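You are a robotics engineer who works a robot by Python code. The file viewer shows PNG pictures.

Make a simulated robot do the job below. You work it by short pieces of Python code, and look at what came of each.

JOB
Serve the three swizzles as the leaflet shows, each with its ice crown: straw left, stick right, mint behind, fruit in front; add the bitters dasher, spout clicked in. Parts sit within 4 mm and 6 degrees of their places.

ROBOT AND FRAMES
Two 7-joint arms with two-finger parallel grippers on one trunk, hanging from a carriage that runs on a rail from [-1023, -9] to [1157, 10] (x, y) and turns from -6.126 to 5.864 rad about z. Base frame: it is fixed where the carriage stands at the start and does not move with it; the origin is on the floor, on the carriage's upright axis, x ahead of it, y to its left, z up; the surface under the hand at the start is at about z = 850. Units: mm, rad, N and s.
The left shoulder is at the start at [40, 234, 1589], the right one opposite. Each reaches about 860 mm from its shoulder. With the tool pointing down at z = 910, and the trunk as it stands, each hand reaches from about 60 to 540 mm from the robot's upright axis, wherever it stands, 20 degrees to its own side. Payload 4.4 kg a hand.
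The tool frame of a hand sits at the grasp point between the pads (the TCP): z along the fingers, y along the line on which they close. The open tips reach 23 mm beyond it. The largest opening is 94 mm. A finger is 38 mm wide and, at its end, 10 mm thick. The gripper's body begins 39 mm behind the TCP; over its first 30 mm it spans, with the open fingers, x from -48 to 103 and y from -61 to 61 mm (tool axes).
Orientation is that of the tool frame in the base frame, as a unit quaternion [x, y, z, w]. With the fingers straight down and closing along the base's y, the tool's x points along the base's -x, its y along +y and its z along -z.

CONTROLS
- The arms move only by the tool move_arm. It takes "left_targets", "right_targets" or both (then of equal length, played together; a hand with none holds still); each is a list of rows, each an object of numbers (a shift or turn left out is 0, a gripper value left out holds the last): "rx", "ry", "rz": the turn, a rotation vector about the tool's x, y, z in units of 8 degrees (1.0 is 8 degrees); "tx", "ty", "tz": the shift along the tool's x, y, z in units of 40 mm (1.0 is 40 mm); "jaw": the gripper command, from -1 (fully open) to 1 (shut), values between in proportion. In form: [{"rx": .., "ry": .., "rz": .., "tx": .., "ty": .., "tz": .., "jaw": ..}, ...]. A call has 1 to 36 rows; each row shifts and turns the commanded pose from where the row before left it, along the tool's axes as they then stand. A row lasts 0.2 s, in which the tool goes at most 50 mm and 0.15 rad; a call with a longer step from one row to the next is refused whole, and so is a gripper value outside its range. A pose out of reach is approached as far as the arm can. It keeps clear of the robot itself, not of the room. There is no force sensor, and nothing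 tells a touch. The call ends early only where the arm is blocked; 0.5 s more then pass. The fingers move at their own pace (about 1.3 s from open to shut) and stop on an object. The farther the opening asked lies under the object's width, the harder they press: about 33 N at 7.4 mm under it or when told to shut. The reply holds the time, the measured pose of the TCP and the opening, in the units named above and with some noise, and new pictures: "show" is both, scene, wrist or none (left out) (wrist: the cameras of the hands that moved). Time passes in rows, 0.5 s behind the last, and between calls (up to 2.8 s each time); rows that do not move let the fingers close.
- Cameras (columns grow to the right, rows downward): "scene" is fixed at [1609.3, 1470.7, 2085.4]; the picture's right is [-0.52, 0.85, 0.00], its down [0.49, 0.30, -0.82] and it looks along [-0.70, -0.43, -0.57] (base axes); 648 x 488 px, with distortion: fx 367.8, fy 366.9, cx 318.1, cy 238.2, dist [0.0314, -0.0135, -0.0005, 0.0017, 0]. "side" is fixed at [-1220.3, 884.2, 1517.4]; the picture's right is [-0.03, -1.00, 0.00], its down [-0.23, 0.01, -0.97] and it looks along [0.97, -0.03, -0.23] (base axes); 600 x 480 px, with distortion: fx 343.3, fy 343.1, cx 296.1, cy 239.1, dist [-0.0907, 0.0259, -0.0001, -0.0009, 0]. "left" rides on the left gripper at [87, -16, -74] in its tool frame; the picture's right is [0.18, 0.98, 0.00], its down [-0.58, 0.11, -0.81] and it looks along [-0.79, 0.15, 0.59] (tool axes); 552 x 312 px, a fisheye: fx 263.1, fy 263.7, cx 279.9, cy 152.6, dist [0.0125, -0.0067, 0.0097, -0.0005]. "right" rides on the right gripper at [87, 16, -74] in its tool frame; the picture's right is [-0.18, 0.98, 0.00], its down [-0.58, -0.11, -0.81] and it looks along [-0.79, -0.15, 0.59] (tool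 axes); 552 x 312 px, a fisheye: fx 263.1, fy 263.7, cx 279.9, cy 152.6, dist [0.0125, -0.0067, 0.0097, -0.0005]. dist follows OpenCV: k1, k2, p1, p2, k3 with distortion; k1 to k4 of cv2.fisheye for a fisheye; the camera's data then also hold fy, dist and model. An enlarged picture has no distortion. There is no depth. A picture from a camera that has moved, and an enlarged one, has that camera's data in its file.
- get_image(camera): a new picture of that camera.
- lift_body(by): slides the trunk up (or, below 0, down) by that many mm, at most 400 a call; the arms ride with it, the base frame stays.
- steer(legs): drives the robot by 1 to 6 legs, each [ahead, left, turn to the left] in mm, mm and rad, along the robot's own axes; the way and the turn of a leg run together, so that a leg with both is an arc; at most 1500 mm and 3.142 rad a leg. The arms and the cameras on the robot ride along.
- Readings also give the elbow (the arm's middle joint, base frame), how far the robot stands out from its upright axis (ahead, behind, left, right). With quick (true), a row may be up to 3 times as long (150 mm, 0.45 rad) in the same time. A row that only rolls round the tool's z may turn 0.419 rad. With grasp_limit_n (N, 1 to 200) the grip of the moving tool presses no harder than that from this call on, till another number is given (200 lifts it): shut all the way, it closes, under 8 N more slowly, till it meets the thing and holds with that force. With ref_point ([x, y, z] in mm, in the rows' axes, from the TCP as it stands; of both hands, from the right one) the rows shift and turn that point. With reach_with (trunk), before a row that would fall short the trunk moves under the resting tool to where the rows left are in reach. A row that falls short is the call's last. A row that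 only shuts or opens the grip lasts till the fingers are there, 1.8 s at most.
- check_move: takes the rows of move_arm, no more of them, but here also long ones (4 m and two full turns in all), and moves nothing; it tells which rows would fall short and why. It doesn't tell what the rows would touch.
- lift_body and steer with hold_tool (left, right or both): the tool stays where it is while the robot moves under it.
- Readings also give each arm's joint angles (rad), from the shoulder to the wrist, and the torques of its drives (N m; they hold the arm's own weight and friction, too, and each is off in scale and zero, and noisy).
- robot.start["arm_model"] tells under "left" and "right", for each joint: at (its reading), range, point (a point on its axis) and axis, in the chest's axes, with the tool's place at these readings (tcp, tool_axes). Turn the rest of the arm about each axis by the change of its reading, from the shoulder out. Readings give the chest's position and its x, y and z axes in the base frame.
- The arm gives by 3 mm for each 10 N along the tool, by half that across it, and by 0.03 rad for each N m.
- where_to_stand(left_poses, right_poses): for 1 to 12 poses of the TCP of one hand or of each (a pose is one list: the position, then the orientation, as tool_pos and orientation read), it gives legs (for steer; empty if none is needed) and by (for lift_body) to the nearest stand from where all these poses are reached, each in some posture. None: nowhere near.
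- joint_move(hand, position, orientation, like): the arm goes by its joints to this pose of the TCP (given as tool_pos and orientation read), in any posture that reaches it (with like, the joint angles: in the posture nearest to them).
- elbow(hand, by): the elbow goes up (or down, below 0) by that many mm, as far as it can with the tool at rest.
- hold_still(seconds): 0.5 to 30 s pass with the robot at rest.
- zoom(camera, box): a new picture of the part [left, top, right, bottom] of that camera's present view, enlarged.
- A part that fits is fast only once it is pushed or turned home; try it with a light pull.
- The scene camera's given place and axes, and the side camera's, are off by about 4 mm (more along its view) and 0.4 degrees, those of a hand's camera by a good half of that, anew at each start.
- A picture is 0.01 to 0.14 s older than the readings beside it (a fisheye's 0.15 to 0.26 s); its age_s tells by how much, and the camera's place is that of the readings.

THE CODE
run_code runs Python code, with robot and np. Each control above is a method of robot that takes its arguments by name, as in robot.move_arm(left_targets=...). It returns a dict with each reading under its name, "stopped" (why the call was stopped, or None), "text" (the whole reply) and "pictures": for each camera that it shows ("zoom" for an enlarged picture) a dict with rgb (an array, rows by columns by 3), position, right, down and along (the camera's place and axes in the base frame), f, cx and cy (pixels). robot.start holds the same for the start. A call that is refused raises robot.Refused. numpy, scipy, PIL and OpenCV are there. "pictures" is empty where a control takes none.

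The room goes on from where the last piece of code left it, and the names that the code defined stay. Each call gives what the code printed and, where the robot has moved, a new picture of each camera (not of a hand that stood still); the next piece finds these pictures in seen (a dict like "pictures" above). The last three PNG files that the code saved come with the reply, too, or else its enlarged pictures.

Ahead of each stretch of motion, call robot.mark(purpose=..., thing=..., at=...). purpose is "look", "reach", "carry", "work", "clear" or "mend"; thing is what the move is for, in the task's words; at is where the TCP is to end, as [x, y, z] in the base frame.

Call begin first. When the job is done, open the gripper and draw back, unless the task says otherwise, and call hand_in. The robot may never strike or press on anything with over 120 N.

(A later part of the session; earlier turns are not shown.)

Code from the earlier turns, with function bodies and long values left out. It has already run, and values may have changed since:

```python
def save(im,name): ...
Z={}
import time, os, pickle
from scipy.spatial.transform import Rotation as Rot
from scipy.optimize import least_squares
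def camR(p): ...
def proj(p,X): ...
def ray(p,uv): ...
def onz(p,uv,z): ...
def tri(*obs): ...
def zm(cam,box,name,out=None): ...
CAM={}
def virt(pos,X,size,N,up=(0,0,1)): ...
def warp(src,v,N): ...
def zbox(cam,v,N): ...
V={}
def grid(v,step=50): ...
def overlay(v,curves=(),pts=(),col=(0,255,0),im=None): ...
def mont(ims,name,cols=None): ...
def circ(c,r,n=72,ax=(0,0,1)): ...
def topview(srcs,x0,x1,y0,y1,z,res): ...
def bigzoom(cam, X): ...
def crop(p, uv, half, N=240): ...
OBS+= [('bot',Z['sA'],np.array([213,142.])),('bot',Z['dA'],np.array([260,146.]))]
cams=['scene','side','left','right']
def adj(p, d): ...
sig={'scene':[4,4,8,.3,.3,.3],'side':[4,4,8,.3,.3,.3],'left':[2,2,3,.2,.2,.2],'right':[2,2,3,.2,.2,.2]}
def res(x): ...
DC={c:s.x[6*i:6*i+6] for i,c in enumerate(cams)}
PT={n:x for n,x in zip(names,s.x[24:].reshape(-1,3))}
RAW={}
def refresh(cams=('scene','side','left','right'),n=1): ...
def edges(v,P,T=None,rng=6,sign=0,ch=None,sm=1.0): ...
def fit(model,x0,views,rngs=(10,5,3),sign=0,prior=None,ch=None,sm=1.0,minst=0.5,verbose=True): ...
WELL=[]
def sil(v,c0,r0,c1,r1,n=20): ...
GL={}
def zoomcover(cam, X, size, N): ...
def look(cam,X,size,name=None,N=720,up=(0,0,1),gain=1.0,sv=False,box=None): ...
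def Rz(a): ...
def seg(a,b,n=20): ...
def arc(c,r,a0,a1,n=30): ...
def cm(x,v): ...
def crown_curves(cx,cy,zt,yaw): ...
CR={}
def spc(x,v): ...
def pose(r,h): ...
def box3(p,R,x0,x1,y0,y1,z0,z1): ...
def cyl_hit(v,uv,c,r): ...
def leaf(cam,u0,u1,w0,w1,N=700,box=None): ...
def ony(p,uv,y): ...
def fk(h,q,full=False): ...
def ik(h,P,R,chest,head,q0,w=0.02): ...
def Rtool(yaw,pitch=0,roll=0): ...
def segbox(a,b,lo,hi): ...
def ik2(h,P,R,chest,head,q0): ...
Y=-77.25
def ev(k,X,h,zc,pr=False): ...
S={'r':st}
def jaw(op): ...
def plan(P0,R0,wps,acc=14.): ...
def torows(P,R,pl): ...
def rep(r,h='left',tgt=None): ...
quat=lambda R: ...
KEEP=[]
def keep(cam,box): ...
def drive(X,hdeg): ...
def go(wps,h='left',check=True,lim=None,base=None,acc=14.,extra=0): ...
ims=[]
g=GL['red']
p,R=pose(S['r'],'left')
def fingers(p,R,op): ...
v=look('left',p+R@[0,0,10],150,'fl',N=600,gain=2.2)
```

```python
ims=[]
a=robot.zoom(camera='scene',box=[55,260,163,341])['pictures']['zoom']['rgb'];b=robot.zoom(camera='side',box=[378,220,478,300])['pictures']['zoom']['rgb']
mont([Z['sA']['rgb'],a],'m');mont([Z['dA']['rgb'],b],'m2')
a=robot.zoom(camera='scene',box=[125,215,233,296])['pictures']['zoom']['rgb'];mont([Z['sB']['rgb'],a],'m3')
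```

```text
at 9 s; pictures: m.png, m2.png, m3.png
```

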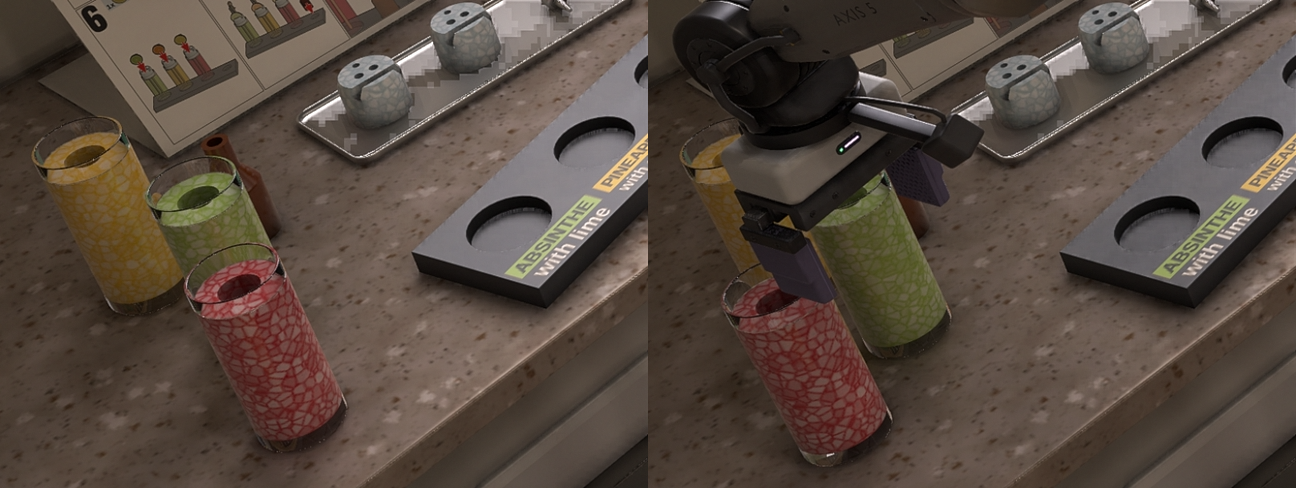

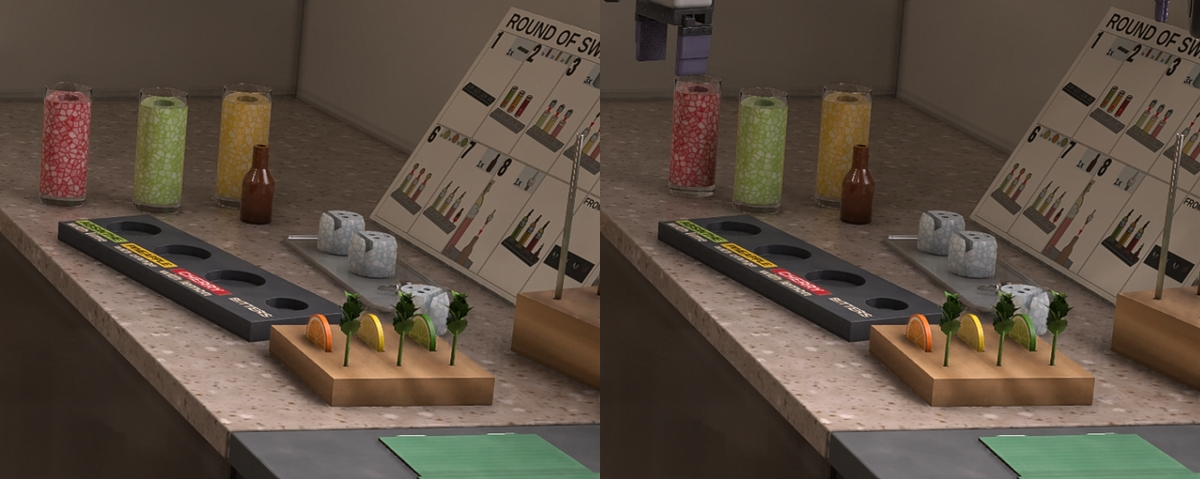

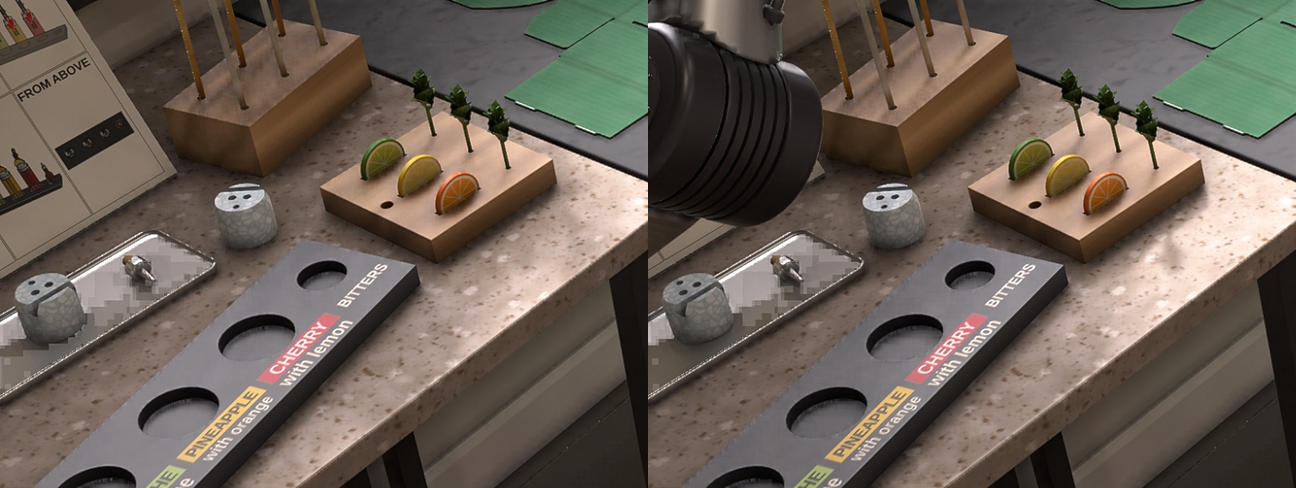

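```python
c0=onz(V['t1'],(187,48),986);print(c0)
def glassfit(g,cams,zb=851,zr=(30,110),rngs=(8,5,3),name='m',hole=True):
    vs=[look(c,[g[0],g[1],zb+80],190,N=560,gain=1.6) for c in cams]
    def m(x,v):
        L=sil(v,[x[0],x[1],zb+zr[0]],28.9,[x[0],x[1],zb+zr[1]],28.9)
        return L
    x=fit(m,g[:2],vs,rngs=rngs)
    mont([overlay(v,m(x,v)+[circ([x[0],x[1],zb+150],28.9),circ([x[0],x[1],zb+135],13.2),circ([x[0],x[1],zb],28.9)]) for v in vs],name)
    return x
x=glassfit(c0,('scene','side','left'))
```

```text
[1206.77   79.67  986.  ]
fit [1207.76   79.52] medres 0.6
at 9 s; pictures: m.png
```

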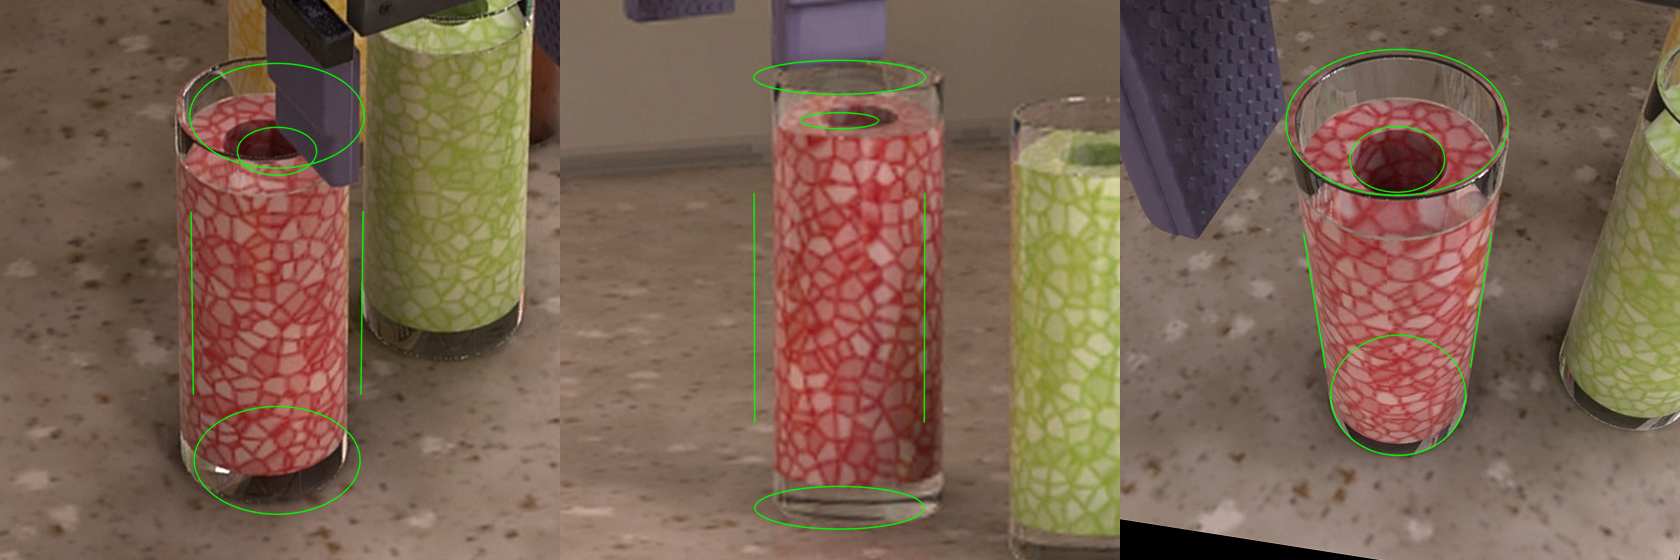

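```python
x1=glassfit([1210,72],('scene','side'),name='tmp')
r=robot.hold_still(seconds=1.0);rep(r)
refresh(('scene','side','left'))
x2=glassfit(x1,('scene','side'),name='tmp')
x3=glassfit(x1,('left',),name='m',rngs=(20,12,6,3))
x4=glassfit(GL['green'],('left',),name='m2',rngs=(8,5,3))
```

```text
fit [1210.43   71.77] medres 0.49
t=9.6 stopped=None p=[1164.7  122.9 1049.4] op=86.1 q=[0.442, 0.939, -1.157, 1.66, 0.871, -1.107, -0.087] el=[1057.7, 383.6, 1374.7] chest=[665.5, 4.9, 1589.7]
fit [1209.53   71.68] medres 0.54
fit [1215.59   59.89] medres 0.58
fit [1128.63   23.9 ] medres 0.18
at 10 s; pictures: scene, side, tmp.png, m.png, m2.png
```

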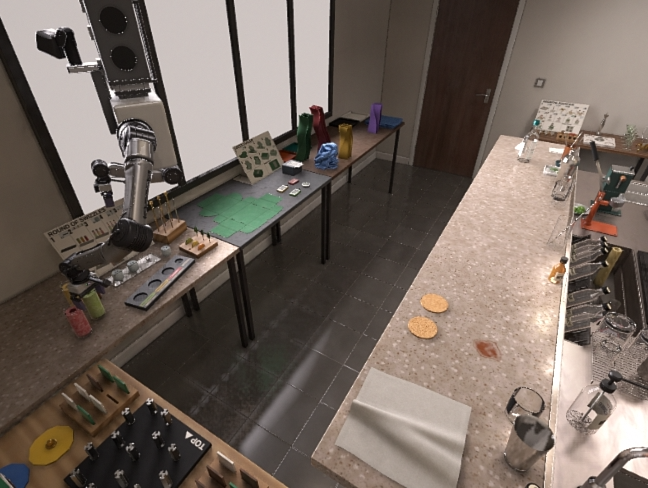

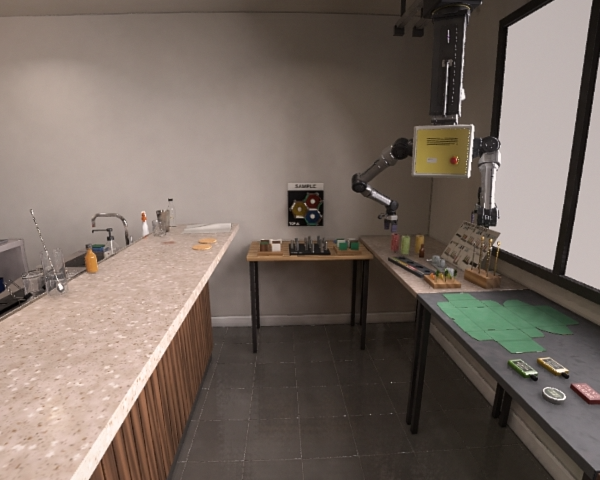

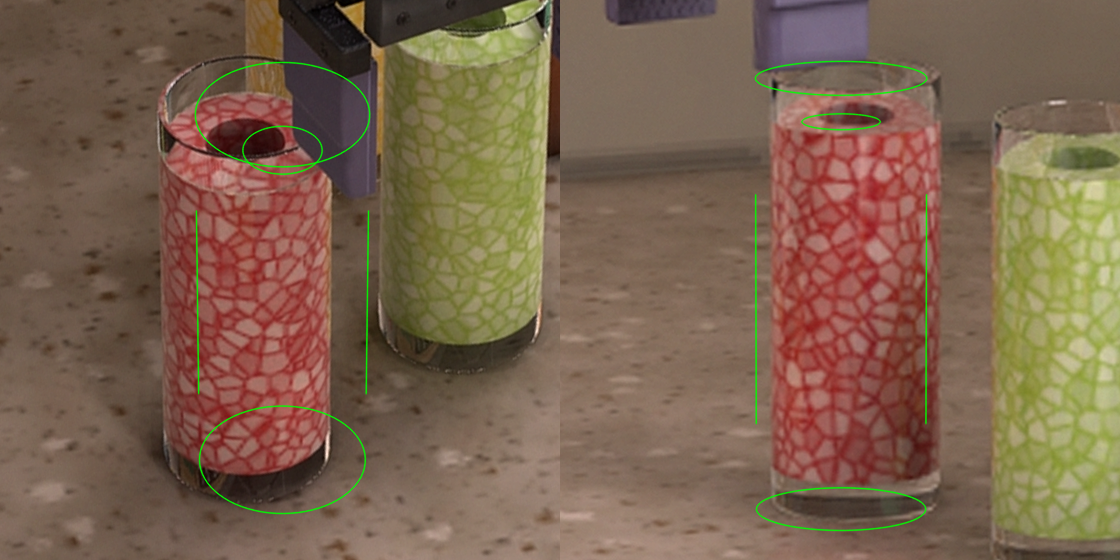

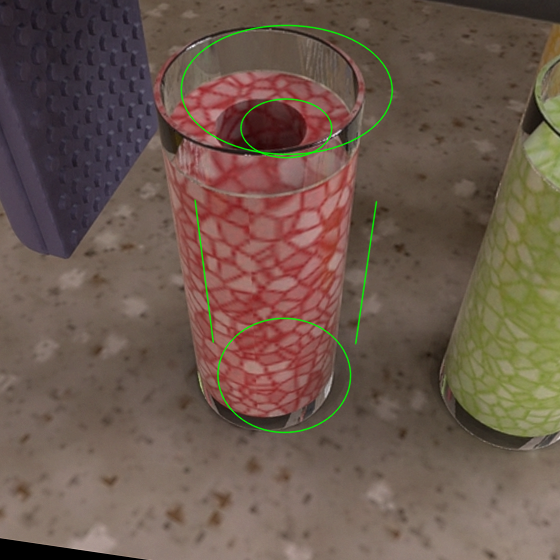

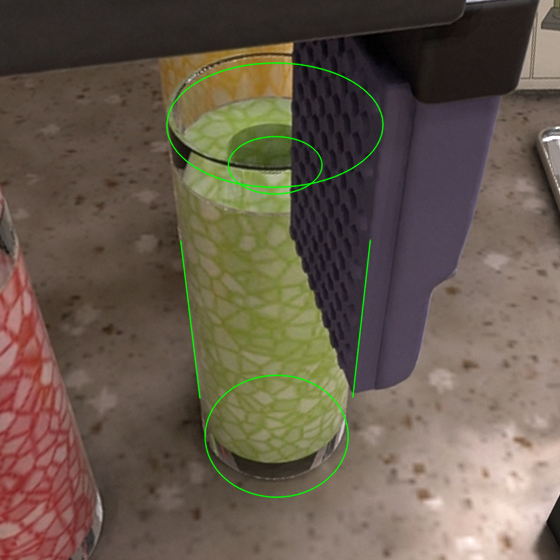

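```python
x1=glassfit([1221.5,61.5],('scene','side','left'),name='tmp')
r=robot.hold_still(seconds=1.0);rep(r)
refresh(('scene','side','left'))
x2=glassfit(x1,('scene','side','left'),name='m')
x2=glassfit(x1,('scene','side'),name='tmp')
os.remove('tmp.png')
```

```text
fit [1219.84   62.94] medres 0.6
t=10.6 stopped=None p=[1164.6  122.9 1049.4] op=86.1 q=[0.442, 0.939, -1.157, 1.66, 0.871, -1.107, -0.087] el=[1057.7, 383.6, 1374.7] chest=[665.5, 4.9, 1589.7]
fit [1220.72   65.98] medres 0.51
fit [1219.81   62.98] medres 0.44
at 11 s; pictures: scene, side, m.png
```

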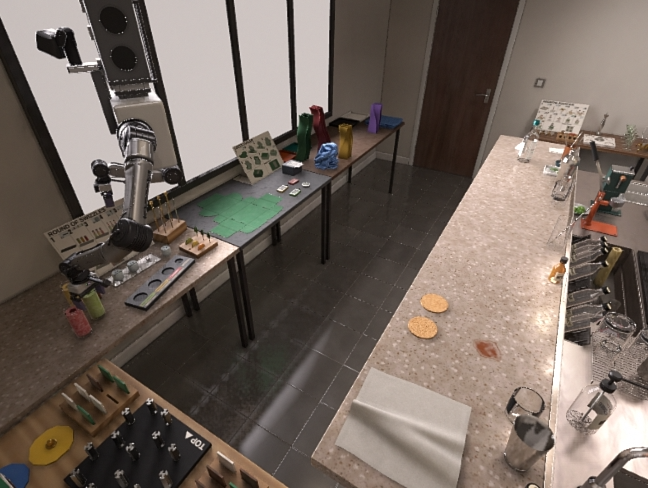

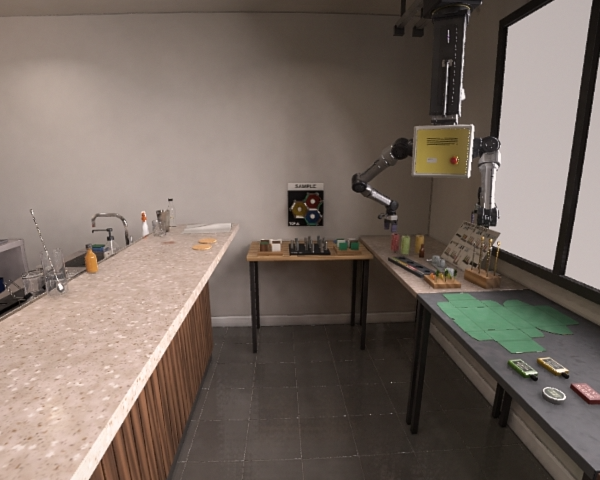

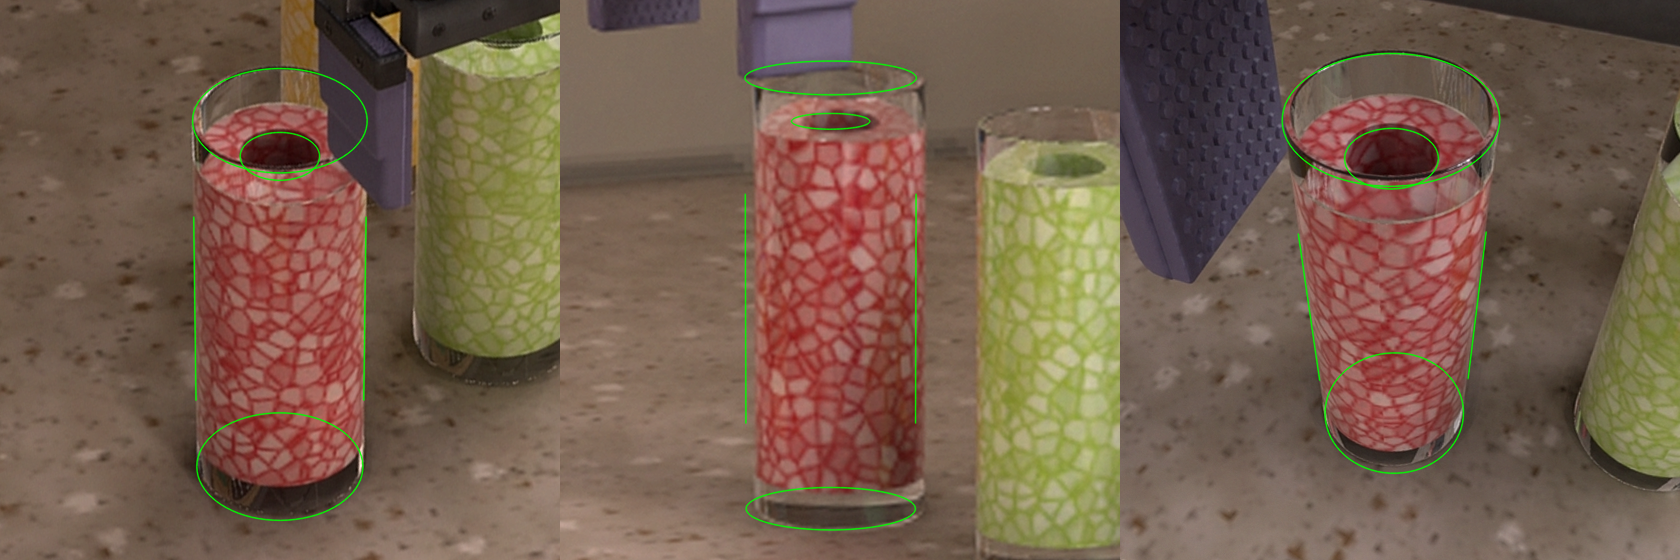

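```python
GL['red']=np.array([1219.8,63.0,28.9])
def rawof(v):
    # the uncorrected pinhole view that belongs to a virtual view
    z=dict(v['src']);c=v.get('raw',RAW[v['cam']])
    for k in ('position','right','down','along'): z[k]=c[k]
    z['cam']=v['cam'];z.pop('rgb',None);return z
def addpt(name,v,uv):
    X=v['position']+ray(v,uv)*100
    OBS.append((name,rawof(v),proj(v['src'],X)[0]))
def addcirc(name,v,c,r,rngs=(8,5,3),sign=0):
    x=fit(lambda x,v:[circ([x[0],x[1],c[2]],x[2],36)],[c[0],c[1],r],[v],rngs=rngs,sign=sign,verbose=False,prior=lambda x:(x[2]-r)*5)
    addpt(name,v,proj(v,[x[0],x[1],c[2]])[0]);return np.r_[x[:2]-np.array(c[:2]),x[2]]
def holes(cr): return [np.array(cr[:3])+Rz(cr[3])@np.array(h) for h in ([6.5,0,0],[-6.5,0,0],[0,-14.5,0])]
def addcrown(name,v,cr,rngs=(12,8,5,3)):
    x=fit(lambda x,v:crown_curves(x[0],x[1],cr[2],cr[3]),cr[:2],[v],rngs=rngs,verbose=False)
    addpt(name,v,proj(v,[x[0],x[1],cr[2]])[0]);return x-cr[:2]
for k in (1,2):
    for c in ('left','scene','side'):
        v=look(c,CR[k][:3],70,N=360,gain=1.5)
        c0=CR[k].copy()
        if c=='left': c0[:2]=onz(v,proj(v,c0[:3])[0]+[-3,11],c0[2])[:2]
        print(k,c,addcrown('cr%d'%k,v,c0)+c0[:2]-CR[k][:2])
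p,R=pose(S['r'],'left')
ims=[]
for c in ('scene','side','left'):
    v=look(c,p+R@[24,0,-48],130 if c!='left' else 190,'sc'+c,N=600,gain=2.5);ims.append(v['rgb'])
mont(ims,'m')
```

```text
1 left [2.89 1.22]
1 scene [-0.01  0.03]
1 side [ 0.59 -0.22]
2 left [3.1  1.75]
2 scene [-0.05  0.16]
2 side [ 0.56 -0.2 ]
at 11 s; pictures: m.png
```

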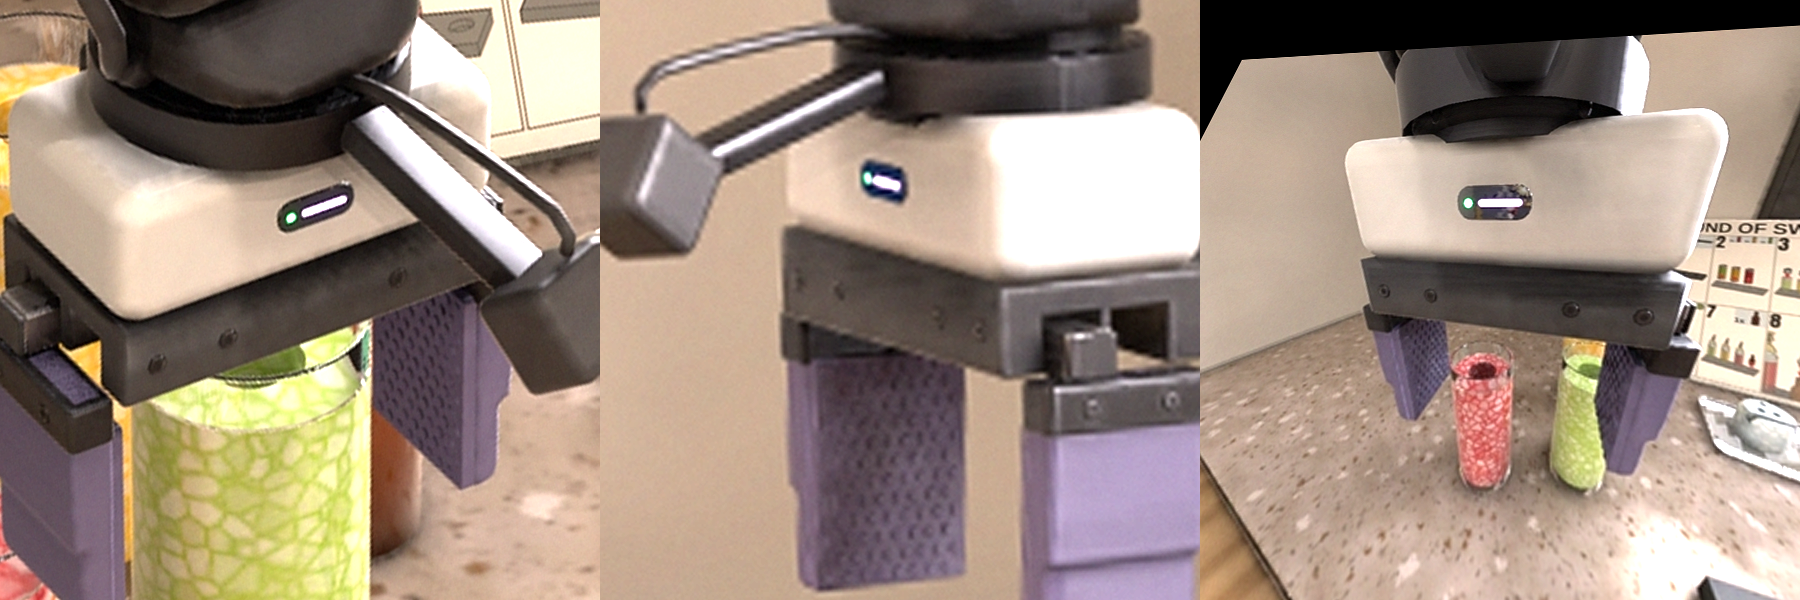

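```python
def toolpose_from_cam(h='left'):
    return pose(S['r'],h)
TOBS=[]
def addtool(name,v,uv):
    X=v['position']+ray(v,uv)*100
    TOBS.append((name,rawof(v),proj(v['src'],X)[0],pose(S['r'],'left')))
for n,u in {'A':(156,364),'B':(227.5,338),'C':(398,276),'LED':(291,218)}.items(): addtool(n,V['scscene'],u)
for n,u in {'A':(200,277),'B':(238,290),'C':(339,317),'D':(379,329),'LED':(267.5,178)}.items(): addtool(n,V['scside'],u)
ims=[];sv={}
for n,u in {'A':(184,291),'B':(231,295),'C':(371,309),'D':(444,316),'LED':(268,203)}.items():
    X=V['scleft']['position']+ray(V['scleft'],u)*80
    sv[n]=look('left',X,12,N=200,gain=2.5 if n!='LED' else 1);im=sv[n]['rgb'].copy();im[99:101,99:101]=(255,0,0);ims.append(im)
mont(ims,'m')
for k in ('red',):
    for c in ('left','scene'):
        g=GL[k];v=look(c,[g[0],g[1],986],50,N=300,gain=1.6);print(c,addcirc('ice_'+k,v,[g[0],g[1],986],13.2,rngs=(12,8,4)))
```

```text
left [ 2.25  0.93 13.46]
scene [ 0.49  1.3  13.35]
at 11 s; pictures: m.png
```

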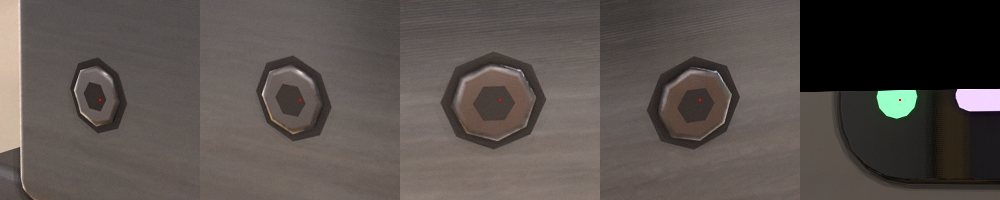

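```python
for n,u in {'A':(94.5,97),'B':(90.5,101),'C':(93.5,103.5),'D':(96,104),'LED':(97,98)}.items(): addtool(n,sv[n],u)
# earlier right-camera views
k0,k1=KEEP[0],KEEP[1]
OBS+=[('kFR',k0,np.array([379.,180.5])),('kFL',k0,np.array([480.,515.])),('bFR',k1,np.array([431.,181.5]))]
# crown 2 in the first left view
raw0=dict(robot.start['pictures']['left']);v=V['c2left'];v['raw']=raw0;print(addcrown('cr2',v,CR[2],rngs=(4,3)))
def runBA(pr=True):
    global DC,PT
    names=sorted(set(o[0] for o in OBS))
    X0=np.array([tri(*[(adj(p,DC[p['cam']]),u) for k,p,u in OBS if k==n])[0] for n in names])
    key=lambda p:(p['cam'],)+tuple(np.round(p['position'],0))
    vk=sorted(set(key(p) for k,p,u in OBS if p['cam'] in('left','right')))
    def unpack(x):
        D={c:x[6*i:6*i+6] for i,c in enumerate(cams)};xs,y1,y2,zs=x[24:28];led=x[28:31]
        T={'A':[xs,y1,zs],'B':[xs,y2,zs],'C':[xs,-y2,zs],'D':[xs,-y1,zs],'LED':led}
        E=x[31:31+6*len(vk)].reshape(-1,6);X=x[31+6*len(vk):].reshape(-1,3);return D,T,E,X
    def res(x):
        D,T,E,X=unpack(x);r=[]
        for k,p,u in OBS:
            d=D[p['cam']]+(E[vk.index(key(p))] if p['cam'] in('left','right') else 0)
            r+=list((proj(adj(p,d),X[names.index(k)])[0]-u)/0.5)
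        for k,p,u,(P,R) in TOBS:
            r+=list((proj(adj(p,D[p['cam']]),P+R@np.array(T[k]))[0]-u)/(0.5 if p['cam']!='left' else 0.2*p['f']/75))
        for c in cams: r+=list(D[c]/sig[c])
        r+=list((E/[.25,.25,.25,.05,.05,.05]).ravel())
        return np.array(r)
    x0=np.r_[np.concatenate([DC[c] for c in cams]),22,44,26,-48,25,5,-75,np.zeros(6*len(vk)),X0.ravel()]
    s=least_squares(res,x0,loss='soft_l1',x_scale='jac');D,T,E,X=unpack(s.x)
    old=dict(PT);DC=D;PT={n:x for n,x in zip(names,X)}
    if pr:
        for c in cams: print(c,DC[c])
        print(T);print(vk,E)
        r=res(s.x)[:2*(len(OBS)+len(TOBS))].reshape(-1,2)
        print('rms',np.sqrt((r**2).mean()),'big:',[(o[0],o[1]['cam'],e.round(1)) for o,e in zip(OBS+TOBS,r) if np.abs(e).max()>1.8])
        for n in ('tFL','tFR','bh','k2','bot','cr1','cr2','ice_red'): print(n,PT[n],PT[n]-old.get(n,PT[n]))
    return old
DC0=dict(DC);PT0=runBA()
```

```text
[ 0.08 -0.05]
scene [ 2.83 -4.44 -0.55 -0.09 -0.36 -0.19]
side [ 1.59  2.96 -2.97  0.28  0.08  0.23]
left [-0.78  0.03  3.32  0.15 -0.21 -0.29]
right [-0.77  0.51  3.06 -0.16  0.07  0.22]
{'A': [np.float64(26.574680843919225), np.float64(39.433155033849914), np.float64(-48.298269572696206)], 'B': [np.float64(26.574680843919225), np.float64(21.653289303672395), np.float64(-48.298269572696206)], 'C': [np.float64(26.574680843919225), np.float64(-21.653289303672395), np.float64(-48.298269572696206)], 'D': [np.float64(26.574680843919225), np.float64(-39.433155033849914), np.float64(-48.298269572696206)], 'LED': array([ 28.03,   6.34, -75.2 ])}
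[('left', np.float64(520.0), np.float64(123.0), np.float64(1340.0)), ('left', np.float64(1129.0), np.float64(204.0), np.float64(1124.0)), ('right', np.float64(136.0), np.float64(-226.0), np.float64(1243.0)), ('right', np.float64(342.0), np.float64(-270.0), np.float64(1259.0))] [[ 0.05  0.01 -0.02  0.01  0.    0.  ]
 [-0.03 -0.   -0.01 -0.   -0.01 -0.01]
 [ 0.07  0.07  0.12 -0.05 -0.    0.01]
 [-0.08 -0.07 -0.1   0.03  0.01 -0.  ]]
rms 0.569056786955317 big: [('kFR', 'side', array([ 2.1, -0.2])), ('bot', 'side', array([ 0.9, -2.2]))]
tFL [1002.22  178.03  871.56] [ 1.97 -0.95  0.1 ]
tFR [631.8   93.76 870.6 ] [ 2.34 -1.11 -0.57]
bh [587.51  10.04 877.06] [ 2.42 -1.25 -0.63]
k2 [ 523.61 -244.83 1095.41] [ 2.05 -1.28 -0.71]
bot [1069.96  -86.81  945.74] [ 2.26 -0.98  0.46]
cr1 [ 928.48 -129.76  896.08] [0. 0. 0.]
cr2 [ 843.33 -127.38  895.92] [0. 0. 0.]
ice_red [1221.77   61.92  985.5 ] [0. 0. 0.]
at 11 s; pictures: none, as the robot has not moved
```

```python
def rigid(A,B):
    ks=[k for k in A if k in B];a=np.array([A[k] for k in ks]);b=np.array([B[k] for k in ks])
    R=Rot.align_vectors(b-b.mean(0),a-a.mean(0))[0].as_matrix();return R,b.mean(0)-R@a.mean(0)
PTO=dict(PT0)
def upd(X):
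    R,t=rigid(PTO,PT);return R@np.array(X,float)+t
print([upd([w[0],w[1],871.3]) for w in WELL],upd([*GL['red'][:2],851]))
def grip(op=0,lim=None,h='left'):
    kw={h+'_targets':[{'jaw':jaw(op)}]}
    if lim is not None: kw['grasp_limit_n']=lim
    r=robot.move_arm(**kw);rep(r,h);return r
g=upd([*GL['red'][:2],851])
robot.mark(purpose='reach',thing='cherry swizzle glass',at=[g[0],g[1],986])
r=go([dict(p=[g[0],g[1],1040],R=Rtool(Y),op=78,b=14),dict(p=[g[0],g[1],986],v=22)])
refresh(('scene','side','left'))
x=glassfit(g,('scene','side','left'),zr=(20,90))
```

```text
[array([969.43,  98.44, 871.41]), array([871.77,  76.26, 871.21]), array([774.13,  54.12, 871.01]), array([685.8 ,  34.06, 870.83])] [1222.2    62.1   851.62]
7 rows t=12.3 stopped=None p=[1222.4   63.6  985.8] op=78.0 q=[0.543, 0.66, -1.157, 1.201, 0.908, -1.051, -0.295] el=[1066.4, 287.1, 1326.5] chest=[665.5, 4.9, 1589.7]
   err mm [ 0.2  1.5 -0.2] deg [ 0.18 -0.14 -0.25]
fit [1222.39   63.8 ] medres 0.37
at 12 s; pictures: scene, left, side, m.png
```

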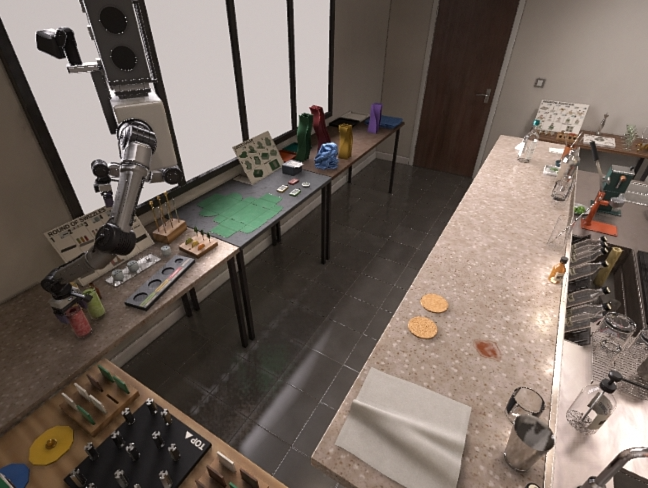

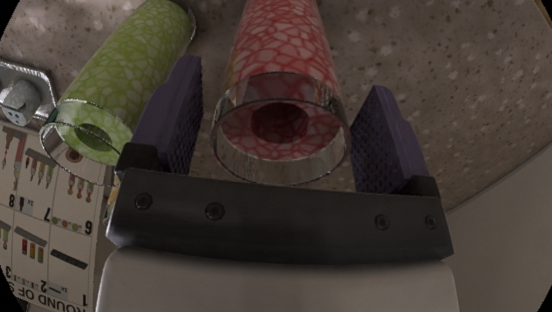

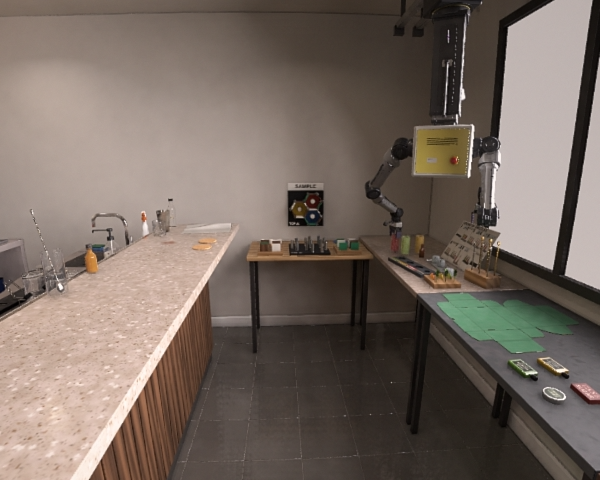

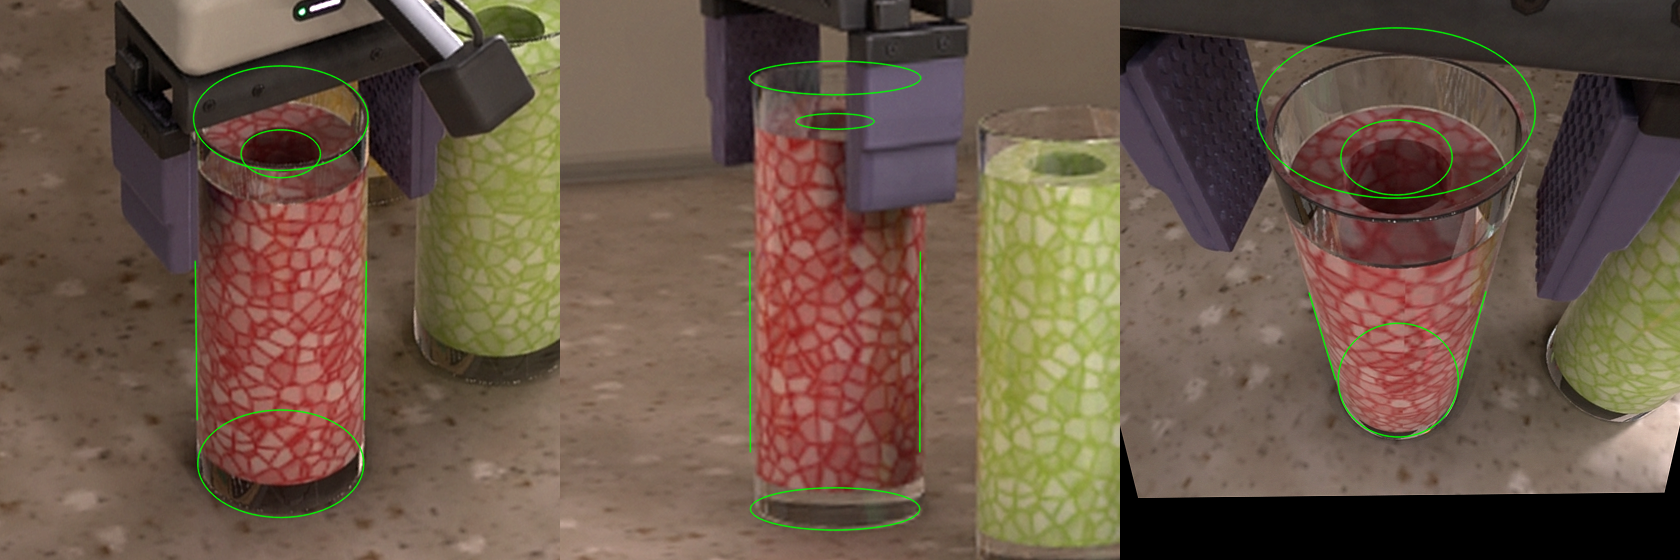

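```python
refresh(('scene','side','left'));print(RAW['left']['age_s'],RAW['left']['position'])
x=glassfit(g,('left',),zr=(20,90),name='m2')
r=grip(0,lim=25)
refresh(('scene','side','left'));print(RAW['left']['age_s'],RAW['left']['position'])
x=glassfit(g,('scene','side','left'),zr=(20,90))
```

```text
0.228 [1188.3  145.2 1060.7]
fit [1222.14   64.01] medres 0.14
t=13.5 stopped=None p=[1222.    63.6  987.2] op=57.9 q=[0.543, 0.66, -1.155, 1.203, 0.908, -1.052, -0.295] el=[1064.3, 290.8, 1327.6] chest=[665.4, 4.8, 1589.8]
0.21 [1186.7  144.5 1061.2]
fit [1221.98   61.63] medres 0.51
at 14 s; pictures: scene, left, side, m2.png, m.png
```

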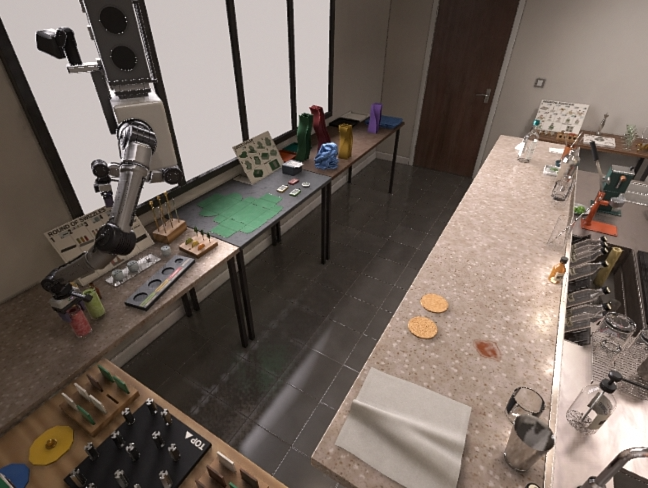

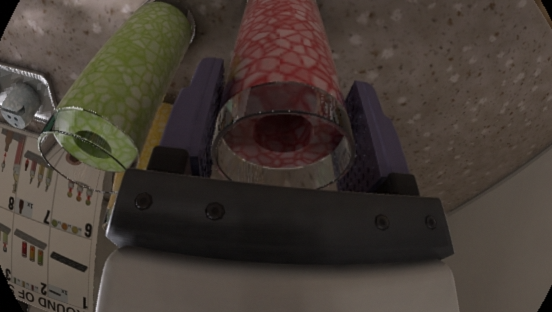

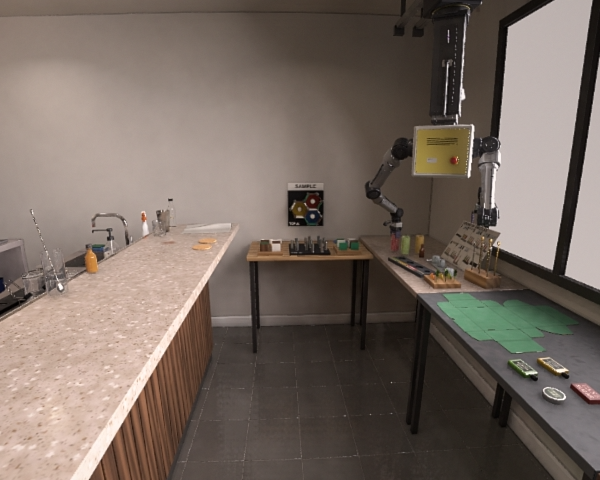

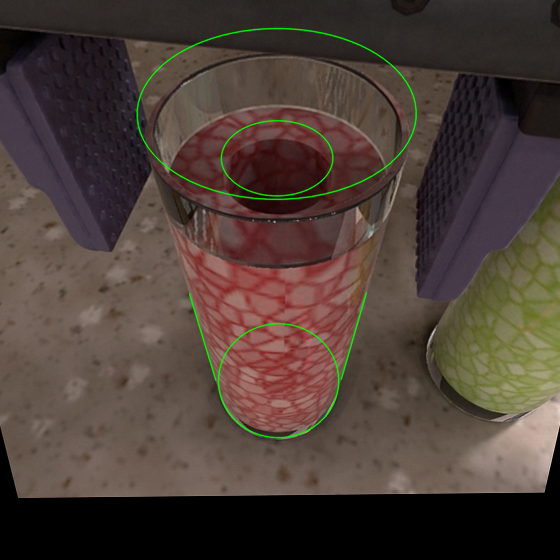

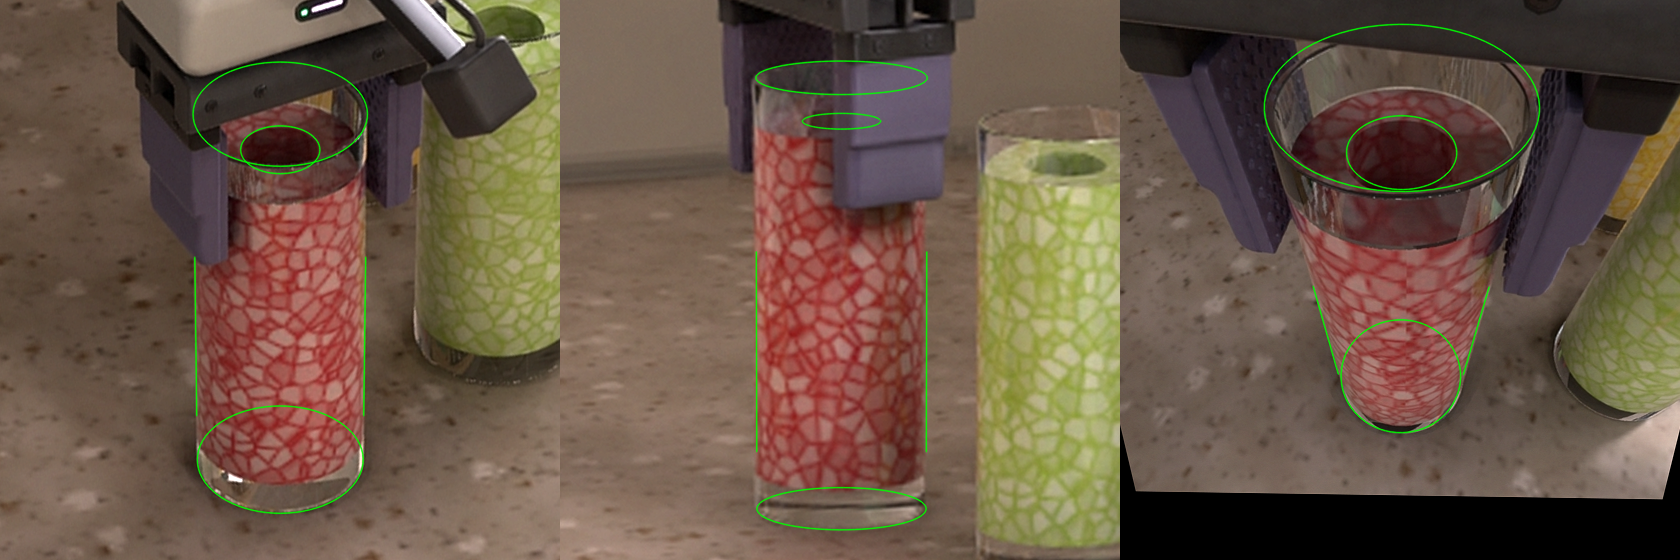

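```python
vl=look('left',[1222,62,992],90,N=700,gain=2.2)
vs=look('side',[1222,62,992],110,N=700,gain=2.2)
p,R=pose(S['r'],'left')
mont([overlay(vl,[circ([1222,61.6,1000.5],28.9),circ([1222,61.6,985.5],13.4)]),overlay(vs,[circ([1222,61.6,1000.5],28.9),circ([1222,61.6,985.5],13.4)]+fingers(p,R,57.9))],'m')
print(R.T@(RAW['left']['position']-p),R.T@(CAM['left']['position']-p),vl['src']['f'])
```

```text
[ 86.83 -16.93 -73.76] [ 84.04 -17.2  -71.82] 633.0
at 14 s; pictures: m.png
```

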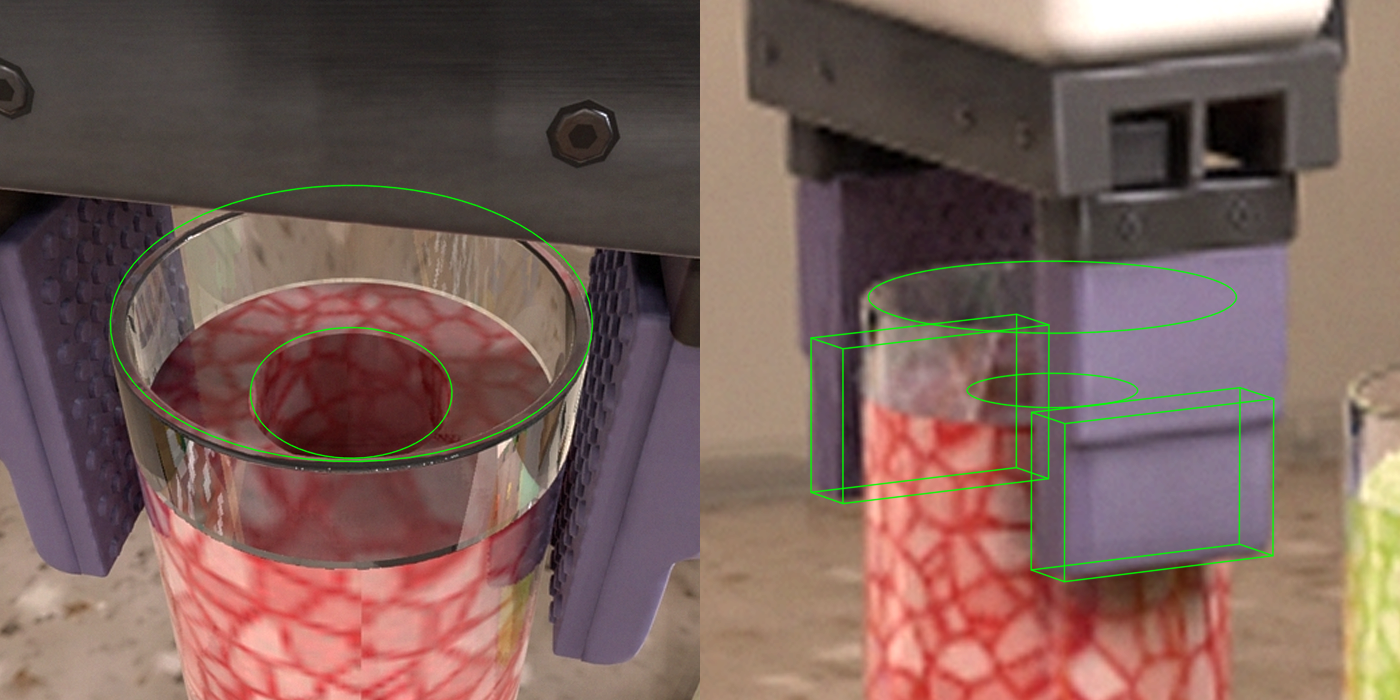

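```python
W=[upd([w[0],w[1],871.3]) for w in WELL]
off=np.array([0,1.3,135.7])
tgt=W[2]+off+[0,0,7]
robot.mark(purpose='carry',thing='cherry swizzle glass to its well in the tray',at=(W[2]+off-[0,0,12]).tolist())
r=go([dict(p=[1222,66,1036],R=Rtool(Y),b=22,v=25),dict(p=[1160,125,1040],b=40),dict(p=[tgt[0]+5,tgt[1]+1,1036],b=16),dict(p=tgt,v=12)],extra=2)
refresh(('scene','side','left'))
def heldglass(w,zb,name='m'):
    p,R=pose(S['r'],'left')
    vs=[look(c,[w[0],w[1],zb+25],110,N=560,gain=1.8) for c in ('scene','side','left')]
    m=lambda x,v: sil(v,[x[0],x[1],zb+16],28.9,[x[0],x[1],zb+55],28.9)
    x=fit(m,p[:2]-off[:2],vs[:2],rngs=(10,6,4))
    print('glass - well',x-w[:2])
    mont([overlay(v,m(x,v)+[circ([x[0],x[1],zb],28.9)],im=overlay(v,[circ(w,31.1)],col=(255,255,0))) for v in vs],name)
    return x
x=heldglass(W[2],S['r']['left_tool_pos'][2]-135.7)
```

```text
19 rows t=17.4 stopped=None p=[ 773.5   53.4 1010.8] op=57.9 q=[-0.042, 0.564, -1.431, 1.977, 0.035, -1.412, 0.609] el=[889.0, 346.8, 1256.1] chest=[665.5, 4.9, 1589.2]
   err mm [-0.63 -2.02 -2.91] deg [ 0.09 -0.07  0.16]
fit [773.91  52.36] medres 0.66
glass - well [-0.22 -1.76]
at 17 s; pictures: scene, left, side, m.png
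```

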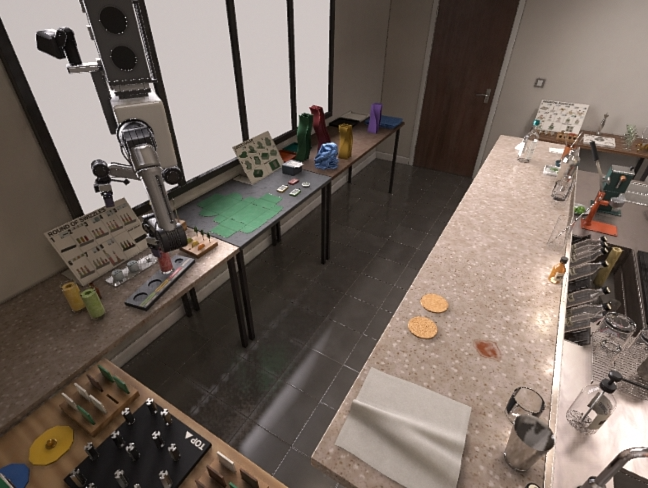

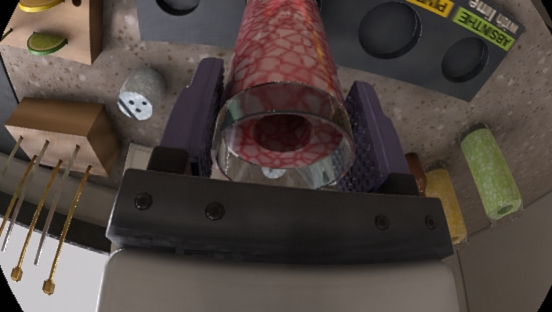

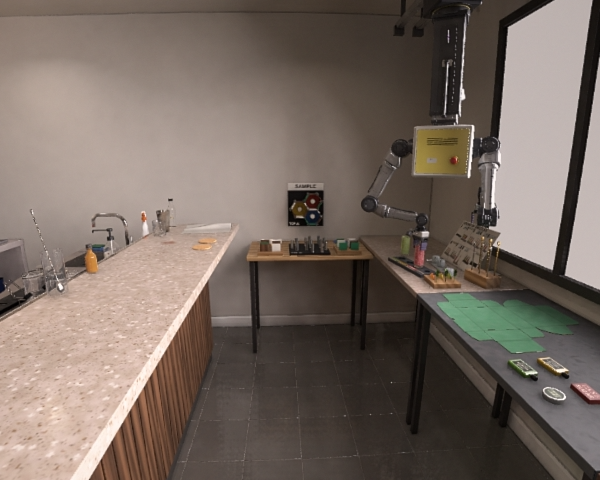

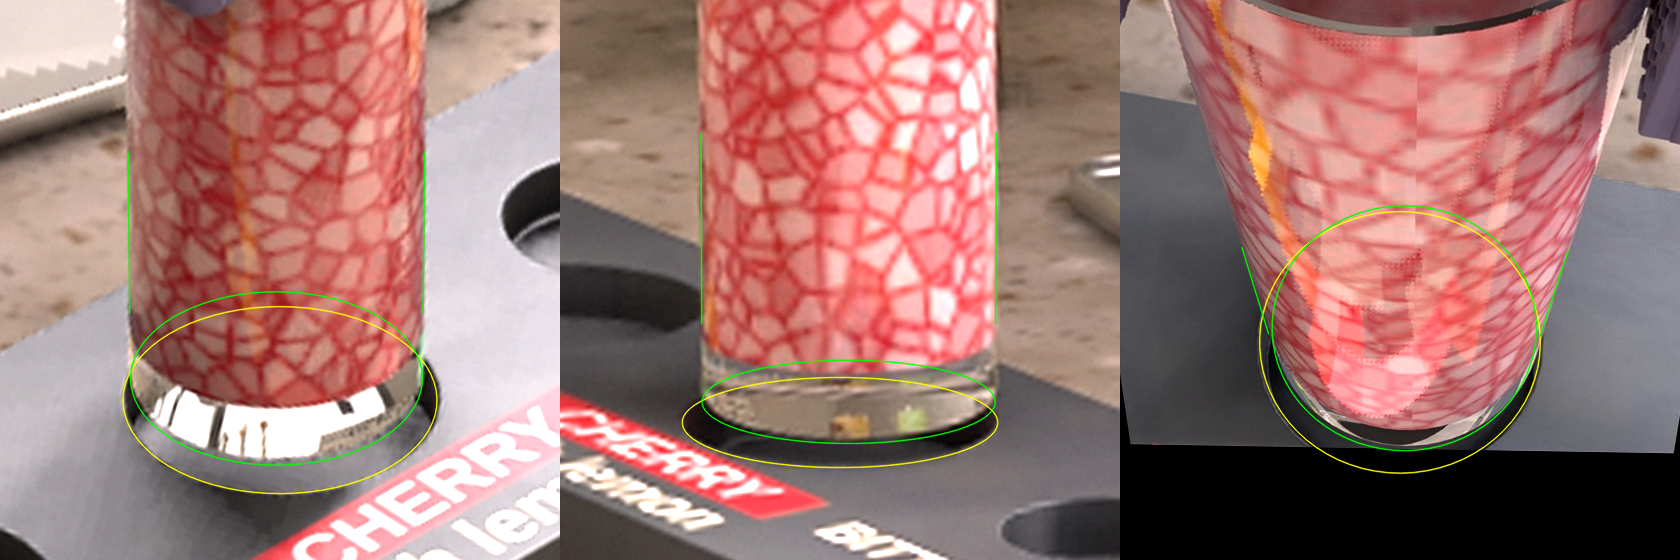

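```python
for i in (0,1):
    for c in ('left','scene'):
        v=look(c,W[i],90,N=360,gain=1.6);print(i,c,addcirc('w%d'%i,v,W[i],31.1,rngs=(10,6,4)))
c3=np.r_[upd(CR[3][:3]),CR[3][3]]
for c in ('left','side'):
    v=look(c,c3[:3],70,N=360,gain=1.3);print(c,addcrown('cr3',v,c3))
v=V['c3scene'];v['raw']=dict(robot.start['pictures']['scene']);print(addcrown('cr3',v,CR[3],rngs=(4,3)))
p,R=pose(S['r'],'left');d=W[2][:2]-x
r=go([dict(p=[p[0]+d[0],p[1]+d[1],p[2]-1],R=Rtool(Y),v=6,b=1),dict(p=[p[0]+d[0],p[1]+d[1],993.8],v=6)],extra=2)
refresh(('scene','side','left'))
x=heldglass(W[2],S['r']['left_tool_pos'][2]-135.7)
```

```text
0 left [ 0.14  0.88 31.1 ]
0 scene [-0.61 -0.11 31.26]
1 left [-0.08  0.67 31.14]
1 scene [-0.59 -0.06 31.29]
left [0.01 0.32]
side [-0.01  0.12]
[-0.03  0.34]
6 rows t=18.7 stopped=None p=[774.8  55.2 996.4] op=57.9 q=[-0.044, 0.557, -1.435, 1.925, 0.026, -1.367, 0.602] el=[889.3, 346.8, 1255.4] chest=[665.5, 4.8, 1589.3]
   err mm [1.08 0.04 2.6 ] deg [-0.23 -0.11 -0.25]
fit [773.32  53.22] medres 0.53
glass - well [-0.81 -0.9 ]
at 19 s; pictures: scene, left, side, m.png
```

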